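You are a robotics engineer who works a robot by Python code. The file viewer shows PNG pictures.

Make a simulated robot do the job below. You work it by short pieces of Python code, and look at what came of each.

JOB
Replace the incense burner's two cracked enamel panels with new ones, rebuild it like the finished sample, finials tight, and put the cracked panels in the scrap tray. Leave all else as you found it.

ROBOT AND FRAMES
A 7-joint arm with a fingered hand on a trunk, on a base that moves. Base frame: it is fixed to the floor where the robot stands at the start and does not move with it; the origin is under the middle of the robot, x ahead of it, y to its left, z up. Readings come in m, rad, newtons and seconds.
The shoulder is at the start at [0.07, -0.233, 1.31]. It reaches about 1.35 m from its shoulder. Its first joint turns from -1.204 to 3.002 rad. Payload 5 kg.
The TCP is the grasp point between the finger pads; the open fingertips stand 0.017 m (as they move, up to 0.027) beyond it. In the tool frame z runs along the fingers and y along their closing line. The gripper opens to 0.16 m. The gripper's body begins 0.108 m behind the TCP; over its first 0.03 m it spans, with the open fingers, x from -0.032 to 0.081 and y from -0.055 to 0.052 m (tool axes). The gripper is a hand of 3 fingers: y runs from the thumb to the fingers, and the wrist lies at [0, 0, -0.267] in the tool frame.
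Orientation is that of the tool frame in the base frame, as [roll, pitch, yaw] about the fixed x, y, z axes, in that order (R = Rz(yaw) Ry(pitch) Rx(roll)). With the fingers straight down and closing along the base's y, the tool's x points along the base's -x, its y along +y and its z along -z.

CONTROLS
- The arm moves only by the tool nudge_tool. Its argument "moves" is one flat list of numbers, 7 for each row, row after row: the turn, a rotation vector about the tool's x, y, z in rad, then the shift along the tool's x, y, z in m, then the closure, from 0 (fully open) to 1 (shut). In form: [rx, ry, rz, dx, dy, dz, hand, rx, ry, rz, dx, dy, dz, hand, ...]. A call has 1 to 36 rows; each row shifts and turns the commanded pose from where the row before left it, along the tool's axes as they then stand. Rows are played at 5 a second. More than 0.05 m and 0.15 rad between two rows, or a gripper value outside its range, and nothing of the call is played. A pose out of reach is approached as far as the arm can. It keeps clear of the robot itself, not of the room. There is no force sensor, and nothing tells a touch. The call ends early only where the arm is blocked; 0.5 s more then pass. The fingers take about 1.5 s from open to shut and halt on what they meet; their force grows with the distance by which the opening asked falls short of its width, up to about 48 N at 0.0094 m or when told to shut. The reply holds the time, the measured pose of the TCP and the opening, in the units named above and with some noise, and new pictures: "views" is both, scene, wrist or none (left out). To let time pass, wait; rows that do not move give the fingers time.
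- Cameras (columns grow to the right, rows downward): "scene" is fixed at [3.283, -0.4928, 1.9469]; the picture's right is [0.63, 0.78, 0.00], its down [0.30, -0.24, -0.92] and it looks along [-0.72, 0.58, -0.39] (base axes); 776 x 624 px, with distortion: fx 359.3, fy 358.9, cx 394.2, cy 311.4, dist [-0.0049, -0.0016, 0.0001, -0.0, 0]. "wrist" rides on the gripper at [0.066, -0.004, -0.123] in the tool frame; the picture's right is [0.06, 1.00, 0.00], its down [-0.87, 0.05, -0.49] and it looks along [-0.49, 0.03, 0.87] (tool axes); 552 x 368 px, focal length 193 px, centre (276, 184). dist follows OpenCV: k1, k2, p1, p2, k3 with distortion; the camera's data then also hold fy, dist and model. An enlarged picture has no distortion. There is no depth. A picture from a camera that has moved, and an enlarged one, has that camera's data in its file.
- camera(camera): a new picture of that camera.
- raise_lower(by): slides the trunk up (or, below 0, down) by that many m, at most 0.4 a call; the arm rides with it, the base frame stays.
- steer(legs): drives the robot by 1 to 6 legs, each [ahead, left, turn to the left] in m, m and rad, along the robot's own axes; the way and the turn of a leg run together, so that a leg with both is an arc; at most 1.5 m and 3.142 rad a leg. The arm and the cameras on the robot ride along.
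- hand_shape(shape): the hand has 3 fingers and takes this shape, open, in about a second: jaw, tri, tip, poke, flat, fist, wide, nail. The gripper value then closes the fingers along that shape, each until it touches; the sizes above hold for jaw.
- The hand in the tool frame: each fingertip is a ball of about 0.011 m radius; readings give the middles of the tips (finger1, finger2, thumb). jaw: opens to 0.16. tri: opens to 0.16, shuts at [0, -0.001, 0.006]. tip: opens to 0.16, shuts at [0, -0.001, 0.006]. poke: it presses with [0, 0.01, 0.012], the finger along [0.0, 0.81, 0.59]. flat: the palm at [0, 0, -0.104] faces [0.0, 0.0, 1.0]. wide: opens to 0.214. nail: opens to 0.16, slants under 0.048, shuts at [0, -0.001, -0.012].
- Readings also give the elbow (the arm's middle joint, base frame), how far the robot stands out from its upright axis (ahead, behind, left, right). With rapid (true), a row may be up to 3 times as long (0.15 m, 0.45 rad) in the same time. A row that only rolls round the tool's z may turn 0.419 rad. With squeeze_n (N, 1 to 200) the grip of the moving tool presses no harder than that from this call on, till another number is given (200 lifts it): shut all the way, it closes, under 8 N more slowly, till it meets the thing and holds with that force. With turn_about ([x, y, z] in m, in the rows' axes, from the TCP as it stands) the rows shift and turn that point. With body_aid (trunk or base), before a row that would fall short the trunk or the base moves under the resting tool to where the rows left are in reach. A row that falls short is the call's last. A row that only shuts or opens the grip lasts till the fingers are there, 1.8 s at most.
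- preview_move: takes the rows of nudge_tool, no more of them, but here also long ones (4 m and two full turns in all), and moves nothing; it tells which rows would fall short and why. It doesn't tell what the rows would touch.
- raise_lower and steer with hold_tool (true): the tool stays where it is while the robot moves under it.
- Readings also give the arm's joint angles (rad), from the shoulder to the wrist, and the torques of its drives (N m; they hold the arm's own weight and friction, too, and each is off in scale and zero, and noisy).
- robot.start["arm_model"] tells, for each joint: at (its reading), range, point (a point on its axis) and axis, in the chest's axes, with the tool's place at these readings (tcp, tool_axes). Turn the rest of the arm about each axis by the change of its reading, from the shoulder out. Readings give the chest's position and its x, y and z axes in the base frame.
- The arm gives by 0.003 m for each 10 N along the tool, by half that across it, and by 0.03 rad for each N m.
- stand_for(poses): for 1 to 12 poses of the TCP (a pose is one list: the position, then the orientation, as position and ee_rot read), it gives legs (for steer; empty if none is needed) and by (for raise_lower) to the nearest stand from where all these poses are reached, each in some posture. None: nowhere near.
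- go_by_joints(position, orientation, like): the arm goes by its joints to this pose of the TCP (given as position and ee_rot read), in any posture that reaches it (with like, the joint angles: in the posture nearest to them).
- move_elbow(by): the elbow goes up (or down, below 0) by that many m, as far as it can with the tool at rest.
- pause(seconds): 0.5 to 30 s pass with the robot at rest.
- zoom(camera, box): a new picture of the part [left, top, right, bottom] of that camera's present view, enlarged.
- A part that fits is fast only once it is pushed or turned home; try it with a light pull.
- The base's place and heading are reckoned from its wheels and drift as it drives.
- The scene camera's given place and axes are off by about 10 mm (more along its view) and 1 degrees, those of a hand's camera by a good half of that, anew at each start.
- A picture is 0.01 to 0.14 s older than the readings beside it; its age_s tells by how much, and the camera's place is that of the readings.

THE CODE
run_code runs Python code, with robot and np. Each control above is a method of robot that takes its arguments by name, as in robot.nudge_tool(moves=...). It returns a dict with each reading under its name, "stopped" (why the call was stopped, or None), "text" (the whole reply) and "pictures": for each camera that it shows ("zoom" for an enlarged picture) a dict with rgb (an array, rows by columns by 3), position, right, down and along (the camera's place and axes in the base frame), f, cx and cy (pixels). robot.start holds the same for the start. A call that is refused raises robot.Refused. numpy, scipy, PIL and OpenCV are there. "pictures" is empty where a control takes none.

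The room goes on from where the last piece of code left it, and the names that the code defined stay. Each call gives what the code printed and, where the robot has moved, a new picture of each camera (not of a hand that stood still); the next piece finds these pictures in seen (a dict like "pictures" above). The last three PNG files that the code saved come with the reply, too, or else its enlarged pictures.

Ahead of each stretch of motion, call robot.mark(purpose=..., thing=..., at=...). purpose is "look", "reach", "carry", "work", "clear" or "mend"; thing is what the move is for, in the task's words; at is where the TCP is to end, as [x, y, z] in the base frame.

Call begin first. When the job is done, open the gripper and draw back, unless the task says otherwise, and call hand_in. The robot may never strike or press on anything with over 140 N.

Request:
begin()

```text
The code runs in /workdir/runs/start0.
t: 0.0
position: [0.6408, -0.4805, 1.0742]
ee_rot: [3.14, 0.0, 3.141]
gripper_width: 0.16
shape: jaw
fingertips: [[0.0158, 0.0901, 0.0067], [-0.0152, 0.0897, 0.007], [0.0003, -0.0922, 0.0056]]
joint angles: [-0.496, 2.309, 0.29, 2.039, -0.984, 0.415, 0.892]
joint torques: [31.62, 26.8, 13.83, -6.95, -0.2, -0.35, 0.16]
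elbow: [0.2864, -0.643, 1.6333]
trunk travel left (down, up): [-0.7, 0.24]
robot x, y, heading: [-0.0002, 0.0026, 0.005]
stands out: [0.705, 0.28, 0.28, 0.751]
chest position: [0.0044, -0.0068, 1.3104]
chest axes: [[1.0, 0.0, -0.0033], [0.0, 1.0, 0.0051], [0.0033, -0.0051, 1.0]]
at 0 s; pictures: scene, wrist
```

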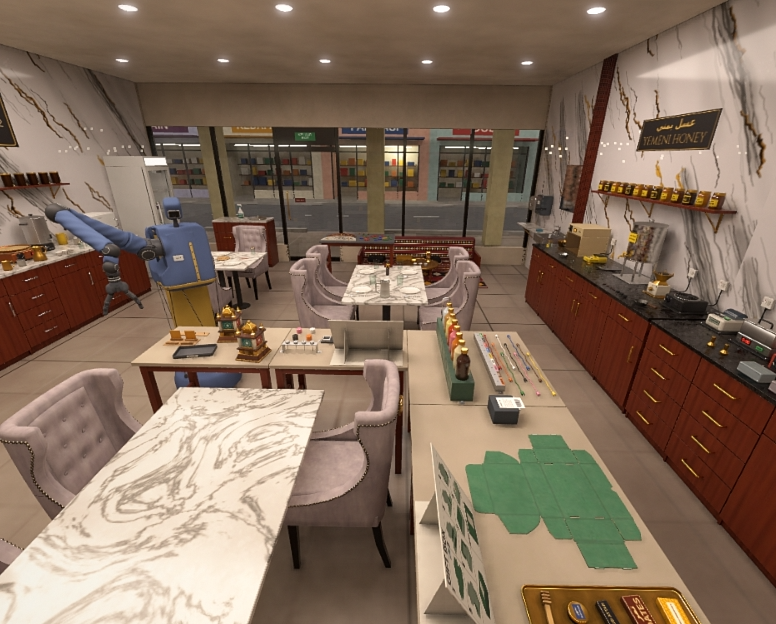

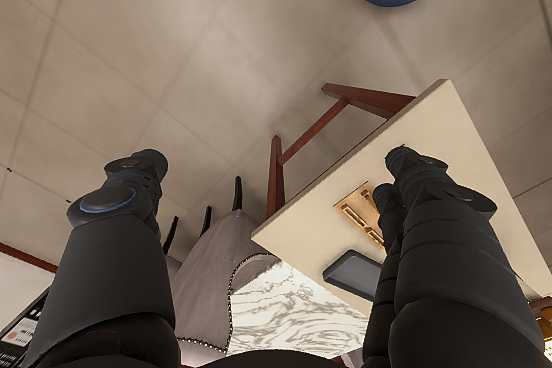

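```python
import numpy as np, json
from PIL import Image
print({k:v for k,v in robot.start.items() if k not in('pictures','text')})
r=robot.zoom(camera='scene',box=[150,290,290,390])
Image.fromarray(r['pictures']['zoom']['rgb']).save('z0.png')
print({k:v for k,v in r['pictures']['zoom'].items() if k!='rgb'}, r['pictures']['zoom']['rgb'].shape)
r=robot.zoom(camera='scene',box=[205,300,285,370])
Image.fromarray(r['pictures']['zoom']['rgb']).save('z1.png')
r=robot.zoom(camera='scene',box=[155,315,235,375])
Image.fromarray(r['pictures']['zoom']['rgb']).save('z2.png')
```

```text
{'stopped': None, 't': 0.0, 'position': [0.6408, -0.4805, 1.0742], 'ee_rot': [3.14, 0.0, 3.141], 'gripper_width': 0.16, 'shape': 'jaw', 'fingertips': [[0.0158, 0.0901, 0.0067], [-0.0152, 0.0897, 0.007], [0.0003, -0.0922, 0.0056]], 'joint angles': [-0.496, 2.309, 0.29, 2.039, -0.984, 0.415, 0.892], 'joint torques': [31.62, 26.8, 13.83, -6.95, -0.2, -0.35, 0.16], 'elbow': [0.2864, -0.643, 1.6333], 'trunk travel left (down, up)': [-0.7, 0.24], 'robot x, y, heading': [-0.0002, 0.0026, 0.005], 'stands out': [0.705, 0.28, 0.28, 0.751], 'chest position': [0.0044, -0.0068, 1.3104], 'chest axes': [[1.0, 0.0, -0.0033], [0.0, 1.0, 0.0051], [0.0033, -0.0051, 1.0]], 'arm_model': {'at': [-0.49498, 2.30925, 0.29042, 2.03837, -0.98419, 0.41539, 0.89117], 'range': [[-1.15192, 2.96706], [-0.40143, 2.56563], [-2.56563, 2.56563], [0.03491, 2.51327], [-1.46608, 1.46608], [-2.00713, 2.00713], [-3.00197, 3.00197]], 'point': [[0.0656, -0.1386, 0.0015], [0.0656, -0.2265, 0.0019], [0.1192, -0.3506, 0.1025], [0.2797, -0.6329, 0.3273], [0.6034, -0.4412, 0.1277], [0.6334, -0.4659, 0.0419], [0.6338, -0.4664, -0.0131]], 'axis': [[0.0, -1.0, 0.0051], [-0.8816, 0.0024, 0.472], [0.3178, -0.7365, 0.5972], [0.082, 0.6488, 0.7565], [0.7094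, -0.5712, 0.413], [0.6284, 0.7779, -0.0035], [0.0058, -0.0093, -0.9999]], 'slides': [False, False, False, False, False, False, False], 'tcp': [0.635, -0.4683, -0.2248], 'tool_axes': [[-1.0, -0.0001, -0.0058], [-0.0001, 1.0, -0.0093], [0.0058, -0.0093, -0.9999]]}}
{'position': array([ 3.283 , -0.4928,  1.9469]), 'right': array([0.6267, 0.7793, 0.    ]), 'down': array([ 0.3016, -0.2425, -0.9221]), 'along': array([-0.7185,  0.5778, -0.387 ]), 'f': 1981.8, 'cx': 1351.0, 'cy': 155.8, 'age_s': 0.1} (628, 776, 3)
at 0 s; pictures: z0.png, z1.png, z2.png
```

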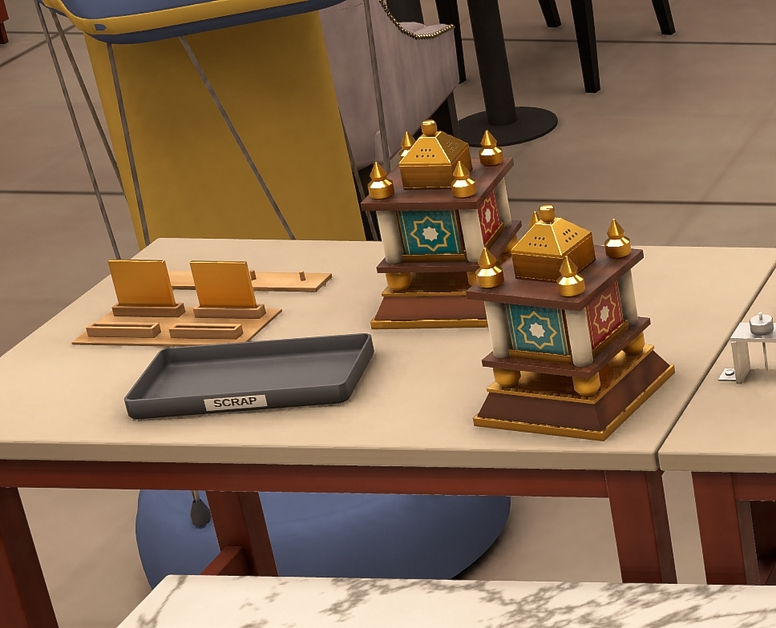

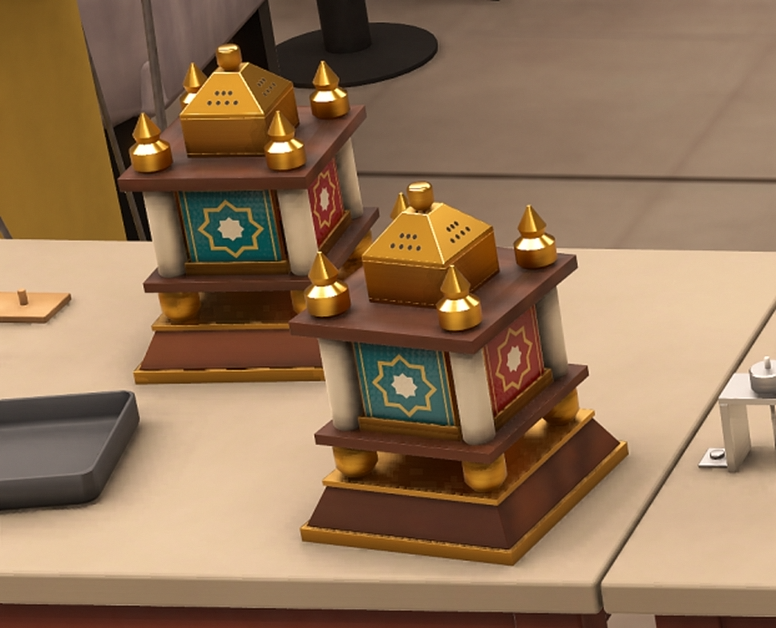

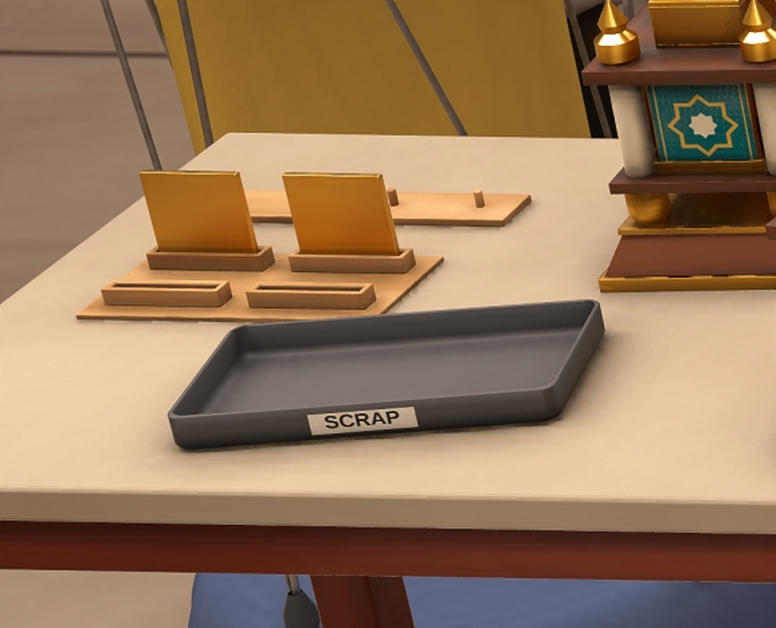

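```python
def zm(cam,box,name):
    r=robot.zoom(camera=cam,box=box)
    p=r['pictures']['zoom']
    Image.fromarray(p['rgb']).save(name)
    return p
Z={}
Z['a']=zm('wrist',[300,130,460,310],'z0.png')
Z['b']=zm('scene',[110,270,330,420],'z1.png')
Z['c']=zm('wrist',[432,240,552,368],'z2.png')
for k in Z: print(k,{a:b for a,b in Z[k].items() if a!='rgb'},Z[k]['rgb'].shape)
print({a:b for a,b in robot.start['pictures']['wrist'].items() if a!='rgb'})
print({a:b for a,b in robot.start['pictures']['scene'].items() if a!='rgb'})
```

```text
a {'position': array([ 0.5771, -0.4835,  1.1989]), 'right': array([-6.090e-02,  9.982e-01,  7.000e-04]), 'down': array([0.8694, 0.0527, 0.4914]), 'along': array([ 0.4904,  0.0305, -0.8709]), 'f': 393.8, 'cx': 63.4, 'cy': 110.4, 'age_s': 0.05} (368, 552, 3)
b {'position': array([ 3.283 , -0.4928,  1.9469]), 'right': array([0.6267, 0.7793, 0.    ]), 'down': array([ 0.3016, -0.2425, -0.9221]), 'along': array([-0.7185,  0.5778, -0.387 ]), 'f': 1260.4, 'cx': 1001.2, 'cy': 195.6, 'age_s': 0.1} (628, 776, 3)
c {'position': array([ 0.5771, -0.4835,  1.1989]), 'right': array([-6.090e-02,  9.982e-01,  7.000e-04]), 'down': array([0.8694, 0.0527, 0.4914]), 'along': array([ 0.4904,  0.0305, -0.8709]), 'f': 553.7, 'cx': -241.5, 'cy': -161.0, 'age_s': 0.05} (368, 552, 3)
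{'position': array([ 0.5771, -0.4835,  1.1989]), 'right': array([-6.090e-02,  9.982e-01,  7.000e-04]), 'down': array([0.8694, 0.0527, 0.4914]), 'along': array([ 0.4904,  0.0305, -0.8709]), 'f': 192.6, 'cx': 276.0, 'cy': 184.0, 'age_s': 0.05}
{'position': array([ 3.283 , -0.4928,  1.9469]), 'right': array([0.6267, 0.7793, 0.    ]), 'down': array([ 0.3016, -0.2425, -0.9221]), 'along': array([-0.7185,  0.5778, -0.387 ]), 'f': 359.3, 'cx': 394.2, 'cy': 311.4, 'fy': 358.9, 'dist': array([-0.0049, -0.0016,  0.0001, -0.    ,  0.    ]), 'model': 'radial', 'age_s': 0.1}
at 0 s; pictures: z0.png, z1.png, z2.png
```

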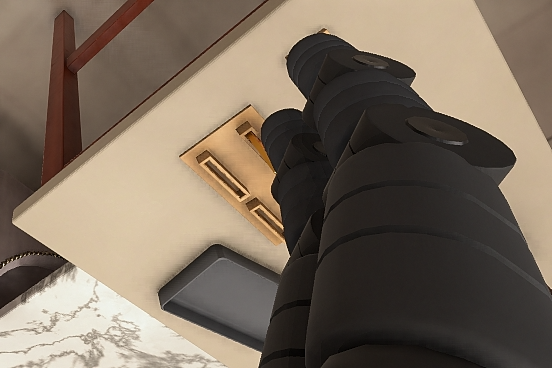

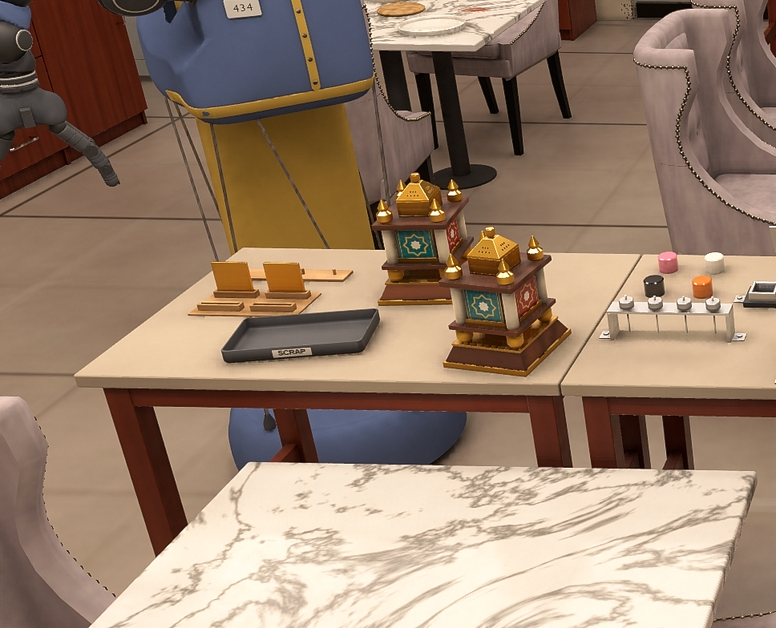

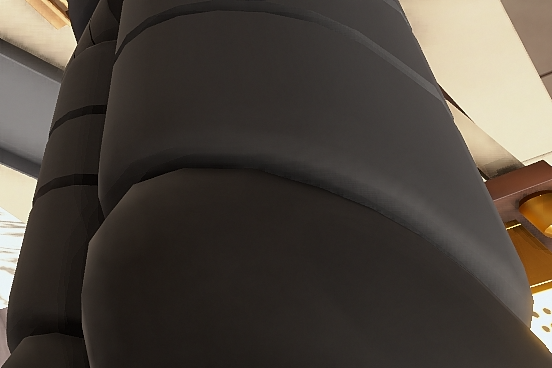

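```python
def ray(p,u,v):
    d=p['along']+p['right']*(u-p['cx'])/p['f']+p['down']*(v-p['cy'])/p.get('fy',p['f'])
    return np.array(p['position']),d/np.linalg.norm(d)
def tri(*rays):
    A=np.zeros((3,3));b=np.zeros(3)
    for o,d in rays:
        M=np.eye(3)-np.outer(d,d);A+=M;b+=M@o
    x=np.linalg.solve(A,b)
    return x,[float(np.linalg.norm((np.eye(3)-np.outer(d,d))@(x-o))) for o,d in rays]
def onz(p,u,v,z):
    o,d=ray(p,u,v);return o+d*(z-o[2])/d[2]
def proj(p,X):
    X=np.array(X)-p['position'];z=X@p['along']
    return np.array([p['cx']+p['f']*(X@p['right'])/z,p['cy']+p.get('fy',p['f'])*(X@p['down'])/z]).T
np.set_printoptions(precision=4,suppress=True)
W0=robot.start['pictures']['wrist']
print(tri(ray(W0,252,236),ray(Z['b'],75,376)))
print(tri(ray(Z['a'],13,213),ray(Z['b'],75,376)))
print(tri(ray(W0,446,80),ray(Z['b'],236,248)))
print(tri(ray(Z['a'],179,156),ray(Z['b'],188,314)))
print(tri(ray(Z['a'],251,105),ray(Z['b'],225,287)))
print(tri(ray(Z['a'],159,291),ray(Z['b'],222,349)))
```

```text
(array([ 0.9126, -0.5373,  0.8621]), [0.01733534065689244, 0.017335340656892583])
(array([ 0.9086, -0.5382,  0.8603]), [0.016522732117028385, 0.016522732117028663])
(array([ 0.5694, -0.2513,  0.8892]), [0.006896701056923976, 0.00689670105692392])
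(array([ 0.8023, -0.3645,  0.8772]), [0.010557018597136866, 0.010557018597136935])
(array([ 0.7396, -0.3026,  0.8814]), [0.001736285377740266, 0.0017362853777402767])
(array([ 1.0017, -0.3452,  0.8839]), [0.006080563205487337, 0.006080563205487383])
at 0 s; pictures: none, as the robot has not moved
```

```python
from scipy.spatial.transform import Rotation as Rot
def RT(r): return Rot.from_euler('xyz',r['ee_rot']).as_matrix(), np.array(r['position'])
Z['h']=zm('scene',[85,255,165,325],'z0.png')
R,P=RT(robot.start)
for t in robot.start['fingertips']:
    X=P+R@np.array(t);print(X,proj(Z['h'],X))
Z['d']=zm('scene',[205,300,255,345],'z1.png')
Z['e']=zm('scene',[225,315,280,365],'z2.png')
```

```text
[ 0.6251 -0.3904  1.0676] [597.4063 484.8579]
[ 0.6561 -0.3908  1.0673] [602.6271 498.3007]
[ 0.6404 -0.5727  1.0685] [286.1322 554.1337]
at 0 s; pictures: z0.png, z1.png, z2.png
```

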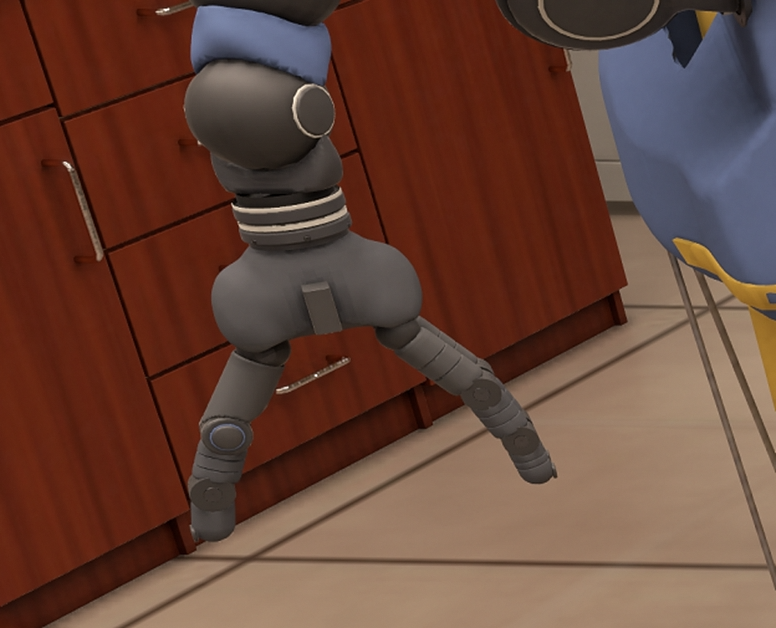

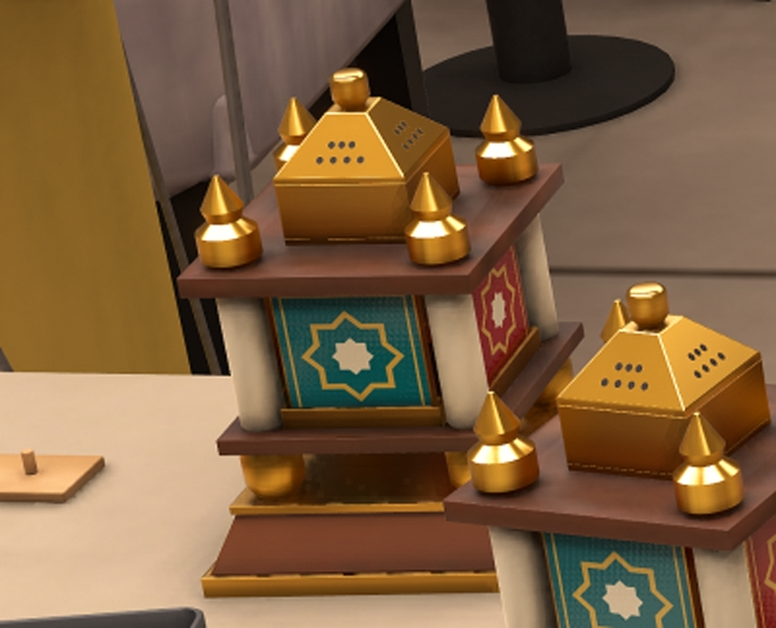

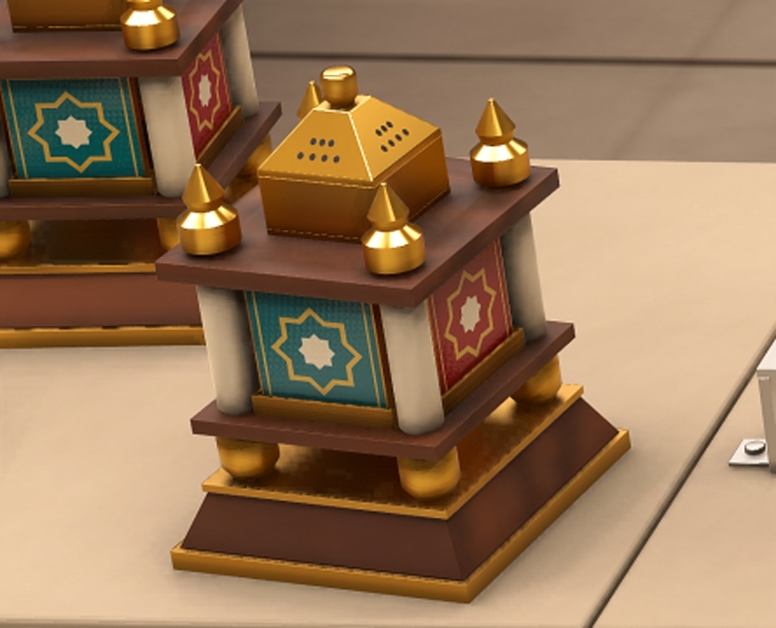

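```python
from scipy.optimize import least_squares
def corr(p,w,dt=(0,0,0)):
    Rr=Rot.from_rotvec(w).as_matrix()
    q=dict(p)
    for k in('right','down','along'): q[k]=Rr@p[k]
    q['position']=np.array(p['position'])+np.array(dt)
    return q
tips=[P+R@np.array(t) for t in robot.start['fingertips']]
def res(w):
    q=corr(Z['h'],w)
    return np.r_[proj(q,tips[2])-[213,521],proj(q,tips[1])-[536,467],w*100]
s=least_squares(res,np.zeros(3));WS=s.x;print(WS,s.fun)
def S(p): return corr(p,WS)
b=S(Z['b'])
print(tri(ray(Z['a'],13,213),ray(b,75,376)))
print(tri(ray(W0,446,80),ray(b,236,248)))
print(tri(ray(Z['a'],179,156),ray(b,188,314)))
print(tri(ray(Z['a'],159,291),ray(b,222,349)))
for zt in (0.80,0.83,0.85):
  print(zt)
  for n,uv in dict(c1=(75,376),c2=(236,248),c3=(640,255),c4=(561,385),b1l=(378,305),b2l=(444,370),b2m=(528,379),b2r=(570,334),rack1=(188,316),rack2=(297,315),rack3=(321,294),peg=(346,283),peg2=(353,271),tr1=(225,362),tr2=(365,351)).items():
    print(' ',n,onz(b,*uv,zt))
```

```text
[ 0.0059 -0.0112 -0.0103] [-0.135   0.1395  0.1789 -0.1258  0.5864 -1.1198 -1.0283]
(array([ 0.9282, -0.5238,  0.8389]), [0.00012225661120633856, 0.00012225661120642684])
(array([ 0.5677, -0.218 ,  0.8516]), [0.00365071976904641, 0.00365071976904656])
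(array([ 0.8229, -0.3426,  0.8498]), [0.00046884585377905783, 0.0004688458537789348])
(array([ 1.032 , -0.3256,  0.864 ]), [0.00341268329086575, 0.0034126832908658337])
0.8
  c1 [ 0.8455 -0.5248  0.8   ]
  c2 [ 0.4463 -0.2086  0.8   ]
  c3 [0.9921 0.4353 0.8   ]
  c4 [1.3855 0.1117 0.8   ]
  b1l [ 0.8913 -0.0494  0.8   ]
  b2l [ 1.2128 -0.0276  0.8   ]
  b2m [1.3318 0.0751 0.8   ]
  b2r [1.2245 0.1924 0.8   ]
  rack1 [ 0.7204 -0.3376  0.8   ]
  rack2 [ 0.8404 -0.1787  0.8   ]
  rack3 [ 0.7764 -0.1226  0.8   ]
  peg [ 0.7561 -0.0726  0.8   ]
  peg2 [ 0.7083 -0.0478  0.8   ]
  tr1 [ 0.9501 -0.3169  0.8   ]
  tr2 [ 1.0597 -0.1163  0.8   ]
0.83
  c1 [ 0.9093 -0.524   0.83  ]
  c2 [ 0.5205 -0.216   0.83  ]
  c3 [1.052 0.411 0.83 ]
  c4 [1.4351 0.0959 0.83  ]
  b1l [ 0.9539 -0.061   0.83  ]
  b2l [ 1.2669 -0.0398  0.83  ]
  b2m [1.3828 0.0602 0.83  ]
  b2r [1.2783 0.1744 0.83  ]
  rack1 [ 0.7874 -0.3417  0.83  ]
  rack2 [ 0.9043 -0.1869  0.83  ]
  rack3 [ 0.842  -0.1323  0.83  ]
  peg [ 0.8222 -0.0836  0.83  ]
  peg2 [ 0.7757 -0.0594  0.83  ]
  tr1 [ 1.0111 -0.3215  0.83  ]
  tr2 [ 1.1179 -0.1261  0.83  ]
0.85
  c1 [ 0.9518 -0.5234  0.85  ]
  c2 [ 0.5699 -0.221   0.85  ]
  c3 [1.0919 0.3948 0.85  ]
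  c4 [1.4682 0.0854 0.85  ]
  b1l [ 0.9956 -0.0688  0.85  ]
  b2l [ 1.303  -0.0479  0.85  ]
  b2m [1.4168 0.0503 0.85  ]
  b2r [1.3142 0.1625 0.85  ]
  rack1 [ 0.8321 -0.3444  0.85  ]
  rack2 [ 0.9469 -0.1924  0.85  ]
  rack3 [ 0.8857 -0.1387  0.85  ]
  peg [ 0.8663 -0.0909  0.85  ]
  peg2 [ 0.8206 -0.0672  0.85  ]
  tr1 [ 1.0518 -0.3245  0.85  ]
  tr2 [ 1.1567 -0.1327  0.85  ]
at 0 s; pictures: none, as the robot has not moved
```

```python
AM=robot.start['arm_model']
q0=np.array(AM['at']);RNG=np.array(AM['range']);PT=np.array(AM['point']);AX=np.array(AM['axis']);AX/=np.linalg.norm(AX,axis=1)[:,None]
T0=np.array(AM['tcp']);R0=np.array(AM['tool_axes']).T
def fk(q,all=False):
    Rm=np.eye(3);t=np.zeros(3);pts=[]
    for i in range(7):
        pts.append(Rm@PT[i]+t)
        Ri=Rot.from_rotvec(AX[i]*(q[i]-q0[i])).as_matrix()
        t=Rm@(PT[i]-Ri@PT[i])+t;Rm=Rm@Ri
    return (Rm@T0+t,Rm@R0,pts) if all else (Rm@T0+t,Rm@R0)
def Rdown(yaw):
    # yaw = heading of the tool's -x
    return Rot.from_euler('z',yaw).as_matrix()@np.diag([-1.,1,-1])
def ik(p,Rt,qi,w=0.01):
    def f(q):
        a,b=fk(q);return np.r_[(a-p)*10,Rot.from_matrix(b@Rt.T).as_rotvec(),w*(q-qi)*[1,1,1,1,1,1,0]]
    s=least_squares(f,np.clip(qi,RNG[:,0]+.01,RNG[:,1]-.01),bounds=(RNG[:,0],RNG[:,1]))
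    return s.x,np.linalg.norm(s.fun[:6])
U=np.array([0.645,0.764,0]);N=np.array([0.764,-0.645,0]);O=np.array([0.57,-0.22,0])
def tb(u,n,z): return O+U*u+N*n+np.array([0,0,z])
tg=dict(bur=tb(.485,.135,1.08),bur2=tb(.55,.2,1.2),peg=tb(.15,.11,.87),rack=tb(.15,.2,.92),tray=tb(.33,.37,.9),free=tb(.1,.4,.92))
for (bx,by,h) in [(0,0,0),(0.25,0.1,0),(0.3,0.15,-0.3),(0.45,0.3,-0.7),(0.55,0.42,-0.7)]:
    print('stand',bx,by,h,'n',(np.array([bx,by,0])-O)@N,'u',(np.array([bx,by,0])-O)@U)
    Rb=Rot.from_euler('z',h).as_matrix()
    for k,v in tg.items():
        pc=Rb.T@(v-np.array([bx,by,1.31]))
        q,e=ik(pc,Rb.T@Rdown(0),q0);print('  ',k,q.round(2),round(e,3),fk(q,True)[2][3].round(2))
Z['f']=zm('scene',[218,314,242,334],'z0.png')
```

```text
stand 0 0 0 n -0.57738 u -0.19956999999999997
   bur [-1.15  2.57  0.97  1.71 -0.32  0.08  1.26] 1.102 [ 0.52 -0.51  0.18]
   bur2 [-1.15  2.57  1.08  1.58 -0.32  0.09  1.2 ] 1.291 [ 0.52 -0.5   0.19]
   peg [-1.15  2.57  0.72  1.89 -0.73  0.13  1.24] 0.177 [ 0.52 -0.51  0.18]
   rack [-1.15  2.57  0.8   1.7  -0.92  0.27  1.09] 0.079 [ 0.52 -0.51  0.18]
   tray [-1.15  2.57  0.58  1.54 -0.21  0.09  1.07] 1.012 [ 0.52 -0.51  0.17]
   free [-1.15  2.57  0.59  1.36 -0.77  0.45  0.83] 0.132 [ 0.52 -0.51  0.17]
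stand 0.25 0.1 0 n -0.45088 u 0.03808000000000004
   bur [-1.15  2.57  1.24  1.93 -1.12  0.26  1.39] 0.241 [ 0.52 -0.5   0.19]
   bur2 [-1.15  2.57  1.41  1.72 -1.22  0.32  1.24] 0.368 [ 0.52 -0.5   0.2 ]
   peg [-0.96  2.48  0.45  2.38 -0.74 -0.11  1.39] 0.0 [ 0.46 -0.56  0.24]
   rack [-0.83  2.41  0.4   2.25 -0.78  0.08  1.22] 0.0 [ 0.4  -0.59  0.27]
   tray [-1.13  2.57  0.67  1.66 -0.9   0.32  1.02] 0.0 [ 0.52 -0.51  0.18]
   free [-0.84  2.31  0.31  1.86 -0.81  0.28  0.83] 0.0 [ 0.38 -0.63  0.24]
stand 0.3 0.15 -0.3 n -0.44493 u 0.10853000000000003
   bur [-1.15  2.57  1.18  2.09 -0.65  0.13  1.29] 0.666 [ 0.52 -0.5   0.19]
   bur2 [-1.15  2.57  1.33  1.94 -0.69  0.2   1.25] 0.802 [ 0.52 -0.5   0.2 ]
   peg [-1.13  2.57  0.74  2.32 -0.9  -0.08  1.26] 0.0 [ 0.52 -0.51  0.19]
   rack [-0.98  2.57  0.64  2.18 -0.84  0.11  1.11] 0.0 [ 0.48 -0.51  0.25]
   tray [-1.15  2.57  0.74  1.82 -0.53  0.12  0.93] 0.443 [ 0.52 -0.51  0.18]
   free [-0.99  2.57  0.49  1.78 -0.77  0.34  0.77] 0.0 [ 0.49 -0.52  0.24]
stand 0.45 0.3 -0.7 n -0.42707999999999996 u 0.31988000000000005
   bur [-1.15  2.57  1.19  2.27 -0.55  0.07  1.04] 0.771 [ 0.52 -0.5   0.19]
   bur2 [-1.15  2.57  1.35  2.14 -0.53  0.14  1.06] 0.961 [ 0.52 -0.5   0.2 ]
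   peg [-1.15  2.57  0.78  2.3  -0.93 -0.07  0.86] 0.0 [ 0.52 -0.51  0.18]
   rack [-1.1   2.57  0.83  2.13 -0.97  0.11  0.74] 0.0 [ 0.51 -0.51  0.2 ]
   tray [-1.15  2.57  0.74  1.96 -0.31  0.01  0.61] 0.818 [ 0.52 -0.51  0.18]
   free [-1.15  2.57  0.8   1.71 -0.88  0.25  0.41] 0.121 [ 0.52 -0.51  0.18]
stand 0.55 0.42 -0.7 n -0.42807999999999996 u 0.4760600000000001
   bur [-1.15  2.57  1.35  2.25 -1.12  0.25  1.03] 0.236 [ 0.52 -0.5   0.2 ]
   bur2 [-1.15  2.57  1.54  2.09 -1.13  0.34  0.97] 0.418 [ 0.51 -0.5   0.2 ]
   peg [-0.92  2.4   0.39  2.29 -0.74 -0.04  0.54] 0.0 [ 0.43 -0.59  0.23]
   rack [-0.87  2.47  0.43  2.13 -0.76  0.15  0.5 ] 0.0 [ 0.43 -0.56  0.27]
   tray [-1.15  2.57  0.78  1.84 -0.7   0.15  0.53] 0.27 [ 0.52 -0.51  0.18]
   free [-1.04  2.57  0.51  1.61 -0.8   0.41  0.26] 0.0 [ 0.5  -0.52  0.22]
at 0 s; pictures: z0.png
```

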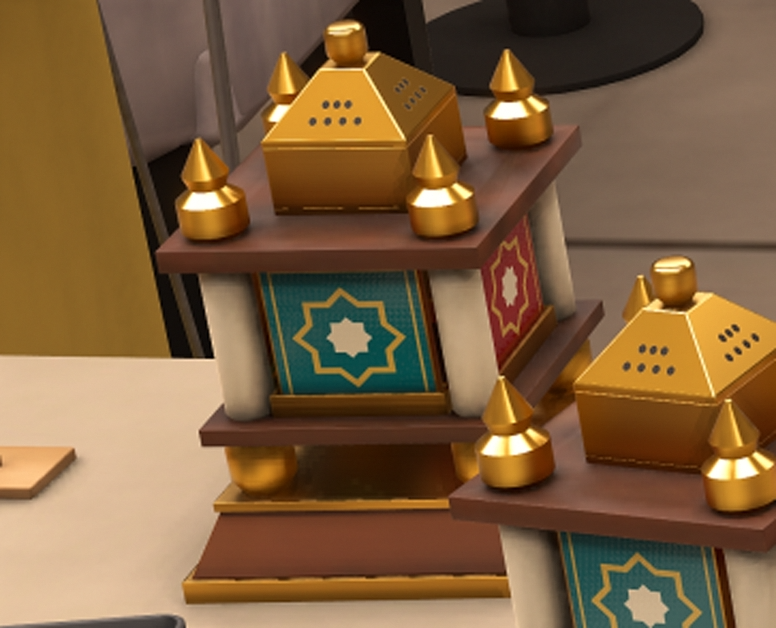

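```python
def fkfast(q):
    Rm=np.eye(3);t=np.zeros(3)
    for i in range(7):
        a=AX[i];th=q[i]-q0[i];K=np.array([[0,-a[2],a[1]],[a[2],0,-a[0]],[-a[1],a[0],0]])
        Ri=np.eye(3)+np.sin(th)*K+(1-np.cos(th))*K@K
        t=Rm@(PT[i]-Ri@PT[i])+t;Rm=Rm@Ri
    return Rm@T0+t,Rm@R0
def ikm(p,qi):
    mid=RNG.mean(1);half=(RNG[:,1]-RNG[:,0])/2
    def f(q):
        a,b=fkfast(np.r_[q,0]);m=np.maximum(0,np.abs(q-mid[:6])-half[:6]+0.6)
        return np.r_[(a-p)*30,10*(b[:,2]-[0,0,-1]),0.3*m**2,0.002*(q-qi[:6])]
    s=least_squares(f,np.clip(qi[:6],RNG[:6,0]+.01,RNG[:6,1]-.01),bounds=(RNG[:6,0],RNG[:6,1]),max_nfev=60)
    q=s.x;return q,np.linalg.norm(s.fun[:6]),np.min(half[:6]-np.abs(q-mid[:6]))
import time;t=time.time()
for z in(-0.2,-0.35,-0.5,-0.65):
    print('z',z)
    for x in(0.4,0.55,0.7,0.85):
        print(x,[ (lambda r: round(r[2],2) if r[1]<0.05 else None)(ikm(np.array([x,y,z]),q0)) for y in(0,-0.15,-0.3,-0.45,-0.6,-0.75)])
print(time.time()-t)
```

```text
z -0.2
0.4 [None, None, None, np.float64(0.0), np.float64(0.22), np.float64(0.35)]
0.55 [None, np.float64(0.08), np.float64(0.19), np.float64(0.29), np.float64(0.37), np.float64(0.38)]
0.7 [None, np.float64(0.0), np.float64(0.16), np.float64(0.27), np.float64(0.31), np.float64(0.33)]
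0.85 [None, None, np.float64(0.0), np.float64(0.1), np.float64(0.15), np.float64(0.13)]
z -0.35
0.4 [None, None, None, np.float64(0.01), np.float64(0.22), np.float64(0.5)]
0.55 [None, np.float64(0.02), np.float64(0.2), np.float64(0.29), np.float64(0.47), np.float64(0.52)]
0.7 [None, None, np.float64(0.14), np.float64(0.28), np.float64(0.37), np.float64(0.38)]
0.85 [None, None, np.float64(0.0), np.float64(0.1), np.float64(0.12), np.float64(0.08)]
z -0.5
0.4 [None, None, np.float64(0.02), np.float64(0.12), np.float64(0.32), np.float64(0.57)]
0.55 [None, None, np.float64(0.06), np.float64(0.22), np.float64(0.37), np.float64(0.47)]
0.7 [None, None, np.float64(0.0), np.float64(0.08), np.float64(0.14), np.float64(0.13)]
0.85 [None, None, None, None, None, None]
z -0.65
0.4 [None, None, None, None, np.float64(0.16), np.float64(0.58)]
0.55 [None, None, None, None, None, np.float64(0.0)]
0.7 [None, None, None, None, None, None]
0.85 [None, None, None, None, None, None]
2.9454288482666016
at 0 s; pictures: none, as the robot has not moved
```

```python
tg=dict(burA=tb(.55,.07,1.08),burB=tb(.55,.2,1.2),peg=tb(.1,.11,.87),peg2=tb(.26,.11,.87),rack=tb(.12,.2,.92),tray=tb(.33,.37,.9),free=tb(.1,.4,.92),hold=np.array([.64,-.48,1.074]),look=tb(.25,-.1,1.1))
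for (bx,by,h) in [(0.2,0.15,0.55),(0.3,0.3,0.35),(0.35,0.4,0.2),(0.42,0.55,0),(0.3,0.25,0.5),(0.35,0.35,0.35)]:
    Rb=Rot.from_euler('z',h).as_matrix()
    print('stand',bx,by,h,'n %.2f'%((np.array([bx,by,0])-O)@N),{k:(lambda r: float(round(r[2],2)) if r[1]<0.05 else None)(ikm(Rb.T@(v-np.array([bx,by,1.31])),q0)) for k,v in tg.items()})
p=zm('scene',[170,200,390,400],'z0.png');Z['g']=p
print([proj(S(p),[x,y,0]) for x,y in[(0,0),(0.35,0.4),(0.35,0.7)]])
```

```text
stand 0.2 0.15 0.55 n -0.52 {'burA': 0.28, 'burB': 0.22, 'peg': 0.06, 'peg2': 0.17, 'rack': 0.22, 'tray': 0.57, 'free': 0.54, 'hold': 0.0, 'look': None}
stand 0.3 0.3 0.35 n -0.54 {'burA': 0.3, 'burB': 0.24, 'peg': 0.12, 'peg2': 0.13, 'rack': 0.27, 'tray': 0.57, 'free': 0.56, 'hold': 0.08, 'look': None}
stand 0.35 0.4 0.2 n -0.57 {'burA': 0.25, 'burB': 0.24, 'peg': 0.23, 'peg2': 0.18, 'rack': 0.38, 'tray': 0.56, 'free': 0.57, 'hold': 0.2, 'look': None}
stand 0.42 0.55 0 n -0.61 {'burA': 0.25, 'burB': 0.24, 'peg': 0.46, 'peg2': 0.34, 'rack': 0.55, 'tray': 0.41, 'free': 0.58, 'hold': 0.39, 'look': None}
stand 0.3 0.25 0.5 n -0.51 {'burA': 0.25, 'burB': 0.28, 'peg': 0.04, 'peg2': 0.05, 'rack': 0.19, 'tray': 0.57, 'free': 0.48, 'hold': None, 'look': None}
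stand 0.35 0.35 0.35 n -0.54 {'burA': 0.18, 'burB': 0.28, 'peg': 0.14, 'peg2': 0.1, 'rack': 0.28, 'tray': 0.58, 'free': 0.53, 'hold': 0.03, 'look': None}
[array([171.5634, 568.9953]), array([347.0115, 573.9155]), array([440.5575, 539.8717])]
at 0 s; pictures: z0.png
```

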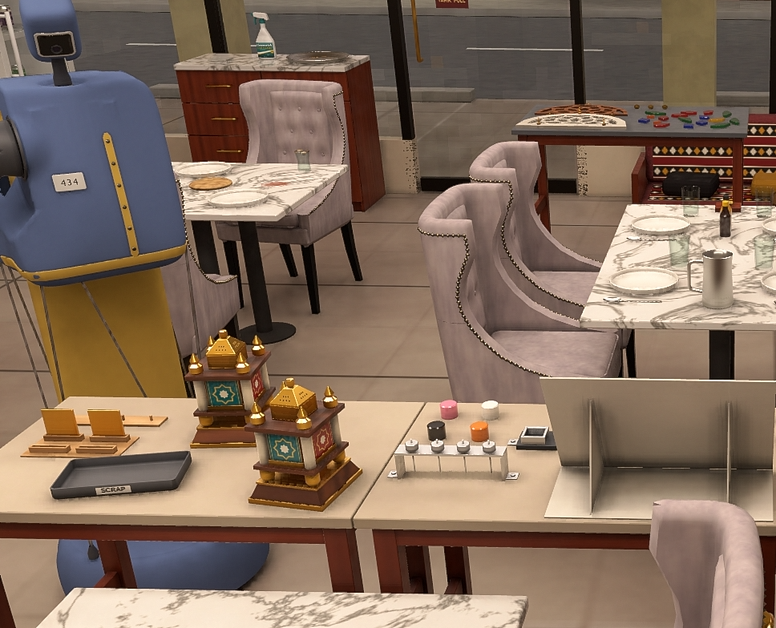

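```python
g=S(Z['g'])
print('table corner',onz(g,580,320,0.75), 'seat',onz(g,620,362,0.47),onz(g,500,362,0.47))
for z in(0.85,0.95,1.05): print(z,onz(g,420,228,z),onz(g,470,235,z))
for z in(0.25,0.35): print(z,onz(g,450,400,z))
for (bx,by,h) in [(0.38,0.42,0.12),(0.35,0.42,0.1),(0.33,0.4,0.15),(0.3,0.45,0.05),(0.33,0.48,0.0)]:
    Rb=Rot.from_euler('z',h).as_matrix()
    tg['look']=tb(.1,-.04,1.1)
    print('stand',bx,by,h,'n %.2f'%((np.array([bx,by,0])-O)@N),{k:(lambda r: float(round(r[2],2)) if r[1]<0.05 else None)(ikm(Rb.T@(v-np.array([bx,by,1.31])),q0)) for k,v in tg.items()})
```

```text
table corner [0.6525 1.0642 0.75  ] seat [0.4359 1.3344 0.47  ] [0.1971 1.0273 0.47  ]
0.85 [-0.1587  0.9545  0.85  ] [0.0111 1.0494 0.85  ]
0.95 [0.1551 0.8226 0.95  ] [0.3094 0.9088 0.95  ]
1.05 [0.4689 0.6906 1.05  ] [0.6077 0.7682 1.05  ]
0.25 [-0.0745  0.9616  0.25  ]
0.35 [0.1233 0.8759 0.35  ]
stand 0.38 0.42 0.12 n -0.56 {'burA': 0.23, 'burB': 0.23, 'peg': 0.24, 'peg2': 0.18, 'rack': 0.38, 'tray': 0.52, 'free': 0.58, 'hold': 0.25, 'look': None}
stand 0.35 0.42 0.1 n -0.58 {'burA': 0.28, 'burB': 0.2, 'peg': 0.27, 'peg2': 0.23, 'rack': 0.42, 'tray': 0.4, 'free': 0.58, 'hold': 0.29, 'look': None}
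stand 0.33 0.4 0.15 n -0.58 {'burA': 0.28, 'burB': 0.21, 'peg': 0.26, 'peg2': 0.23, 'rack': 0.41, 'tray': 0.43, 'free': 0.58, 'hold': 0.26, 'look': None}
stand 0.3 0.45 0.05 n -0.64 {'burA': 0.23, 'burB': 0.14, 'peg': 0.4, 'peg2': 0.37, 'rack': 0.56, 'tray': 0.24, 'free': 0.51, 'hold': 0.38, 'look': 0.02}
stand 0.33 0.48 0.0 n -0.63 {'burA': 0.24, 'burB': 0.15, 'peg': 0.42, 'peg2': 0.37, 'rack': 0.56, 'tray': 0.23, 'free': 0.47, 'hold': 0.4, 'look': 0.05}
at 0 s; pictures: none, as the robot has not moved
```

```python
robot.mark(purpose='reach',thing='incense burner',at=[0.641,-0.48,1.074])
r=robot.steer(legs=[[0.35,0.43,0.05]],hold_tool=True)
print(r['text'])
```

```text
t: 11.4
position: [0.6454, -0.4785, 1.0752]
ee_rot: [3.137, -0.003, -3.136]
gripper_width: 0.1601
shape: jaw
fingertips: [[0.0152, 0.09, 0.0055], [-0.0149, 0.0906, 0.0061], [0.0003, -0.0922, 0.0056]]
joint angles: [0.469, 2.272, -1.056, 1.787, -0.984, 0.501, -0.096]
joint torques: [-0.58, 43.43, 13.01, -7.86, -0.08, -0.22, 0.07]
elbow: [0.3092, -0.2482, 1.6195]
trunk travel left (down, up): [-0.699, 0.241]
robot x, y, heading: [0.3356, 0.44, 0.059]
stands out: [0.323, 0.28, 0.28, 1.038]
chest position: [0.3402, 0.4297, 1.3079]
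chest axes: [[0.9986, 0.0533, -0.0008], [-0.0533, 0.9986, 0.0065], [0.0011, -0.0065, 1.0]]
at 11 s; pictures: scene, wrist
```

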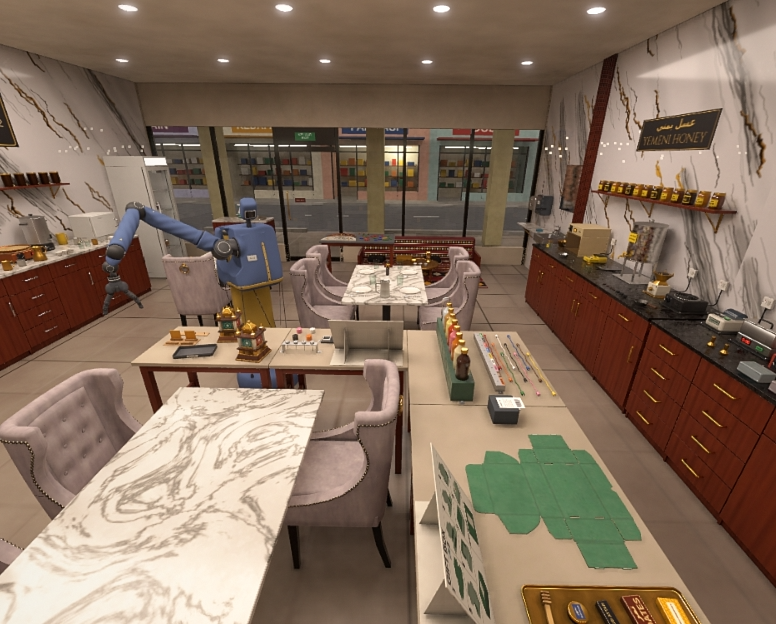

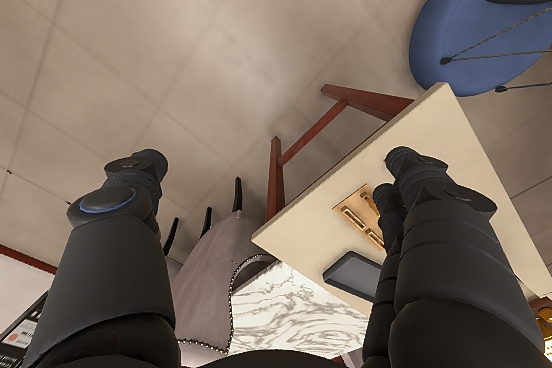

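```python
from scipy.spatial.transform import Slerp
class St: pass
G=St(); G.R,G.P=RT(r); G.g=0.0; G.last=r
def mkrows(wps,P=None,R=None,g=None):
    # wps: list of dict(p,R,g,v (m/row), w (rad/row), n)
    P=G.P.copy() if P is None else P; R=G.R.copy() if R is None else R; g=G.g if g is None else g
    rows=[]
    for w in wps:
        p1=np.array(w.get('p',P),float);R1=w.get('R',R);g1=w.get('g',g)
        rv=Rot.from_matrix(R.T@R1).as_rotvec()
        if 'roll' in w: rv=np.array([0,0,w['roll']]);R1=R@Rot.from_rotvec(rv).as_matrix()
        n=w.get('n') or max(1,int(np.ceil(max(np.linalg.norm(p1-P)/w.get('v',0.04),np.linalg.norm(rv)/w.get('w',0.14))-1e-9)))
        dR=Rot.from_rotvec(rv/n).as_matrix();dp=(p1-P)/n
        for i in range(n):
            rows.append([*(rv/n),*(R.T@dp),float(np.clip(g+(g1-g)*(i+1)/n,0,1))]);R=R@dR
        P=p1;R=R1;g=g1
    return rows,P,R,g
def flat(rows): return [float(x) for r_ in rows for x in r_]
def prev(wps):
    rows,*_=mkrows(wps);x=robot.preview_move(moves=flat(rows));print(len(rows),x['text']);return x
def go(wps,views=None,quiet=False,**kw):
    rows,P,R,g=mkrows(wps)
    for i in range(0,len(rows),36):
        a=dict(moves=flat(rows[i:i+36]),**kw)
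        if views and i+36>=len(rows): a['views']=views
        r=robot.nudge_tool(**a)
        if r['stopped']: break
    G.last=r;Rm,Pm=RT(r)
    if r['stopped']:
        print('STOPPED',r['stopped'],r['text']);G.P,G.R,G.g=Pm,Rm,g
    else: G.P,G.R,G.g=P,R,g
    if not quiet: print('t',r['t'],'pos',Pm,'err mm',((Pm-P)*1000).round(1),'rot err',Rot.from_matrix(Rm@R.T).as_rotvec().round(3),'w',r['gripper_width'],'q',r['joint angles'])
    return r
def tilt(yaw,t): return Rdown(yaw)@Rot.from_euler('y',-t).as_matrix()
print(tilt(0,0.3)[:,2])
x=prev([dict(p=[0.63,-0.25,1.10],R=tilt(0.25,0.1)),dict(p=[0.70,-0.02,1.14],R=tilt(0.15,0.25)),dict(p=[0.93,0.04,1.22],R=tilt(0.0,0.0))])
print(x.keys())
```

```text
[ 0.2955  0.     -0.9553]
20 would fall short: row 10, 11, 12, 13 (row 10: joint 4 at its end (1 is at the shoulder); short by 0.018 m and 0.017 rad; another posture of the arm reaches the last pose; with body_aid the robot looks for a place from which the rows are in reach)
fingertips at the last pose, as now bent (base frame): [[0.914, 0.131, 1.216], [0.944, 0.131, 1.216], [0.929, -0.051, 1.217]]
dict_keys(['stopped', 'text', 'would fall short', 'fingertips at the last pose, as now bent (base frame)', 'pictures'])
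at 11 s; pictures: scene, wrist
```

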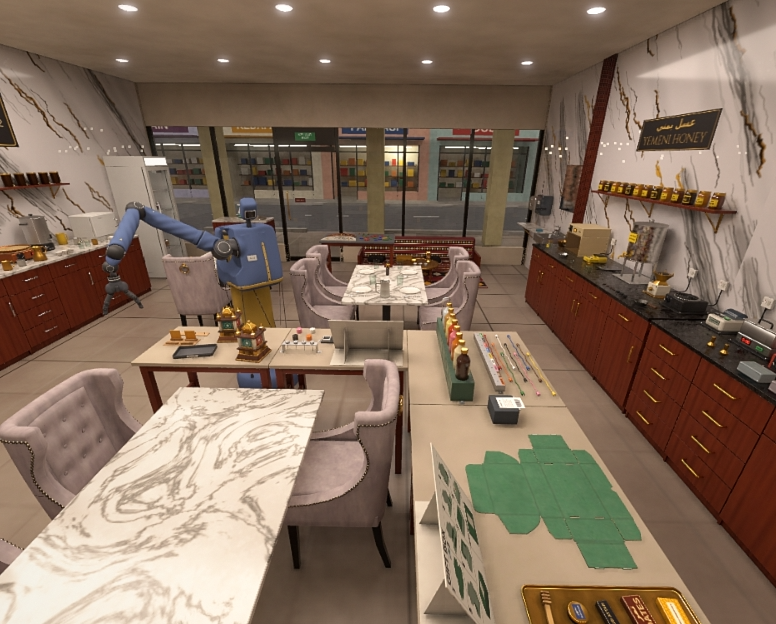

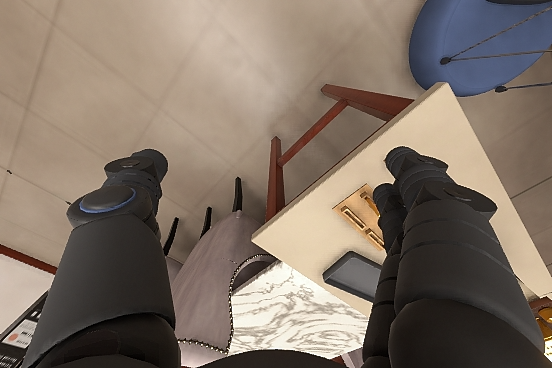

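```python
V={}  # stored wrist views
def keep(name,r=None,cam='wrist'):
    r=r or robot.camera(camera=cam);p=dict(r['pictures'][cam]);p['RT']=RT(r) if 'ee_rot' in r else RT(G.last);V[name]=p;return p
def zk(name,box,fn,cam='wrist'):
    r=robot.zoom(camera=cam,box=box);p=dict(r['pictures']['zoom']);p['RT']=RT(r) if 'ee_rot' in r else RT(G.last)
    V[name]=p
    if fn: Image.fromarray(p['rgb']).save(fn)
    return p
robot.mark(purpose='look',thing='cracked panels and new panels',at=[0.66,-0.24,1.10])
r=go([dict(p=[0.66,-0.24,1.10],R=tilt(0.4,0.15))],views='wrist')
keep('A',r)
x=robot.camera(camera='wrist');print(x.keys())
```

```text
t 13.9 pos [ 0.6579 -0.2401  1.1006] err mm [-2.1 -0.1  0.6] rot err [-0.    -0.003  0.003] w 0.1601 q [0.721, 2.391, -0.976, 2.309, -0.949, 0.391, -0.096]
dict_keys(['stopped', 'text', 'taken', 'pictures'])
at 14 s; pictures: scene, wrist
```

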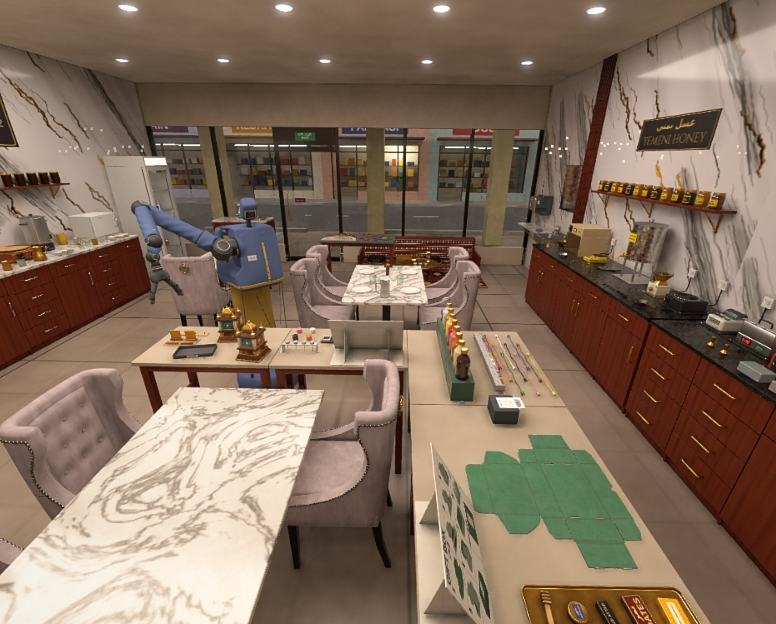

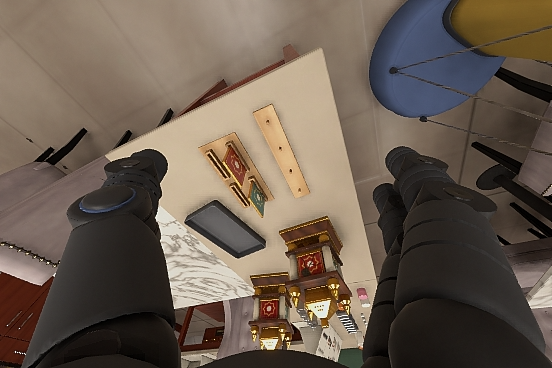

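```python
def show(p,fn,s=2,rot=False):
    im=Image.fromarray(p['rgb']);im=im.resize((im.width*s,im.height*s),Image.LANCZOS)
    if rot: im=im.rotate(180)
    im.save(fn)
show(zk('A1',[210,208,420,348],None),'z0.png')
show(zk('A2',[160,95,350,222],None),'z1.png')
show(zk('A3',[266,232,358,293],None),'z2.png')
```

```text
at 14 s; pictures: z0.png, z1.png, z2.png
```

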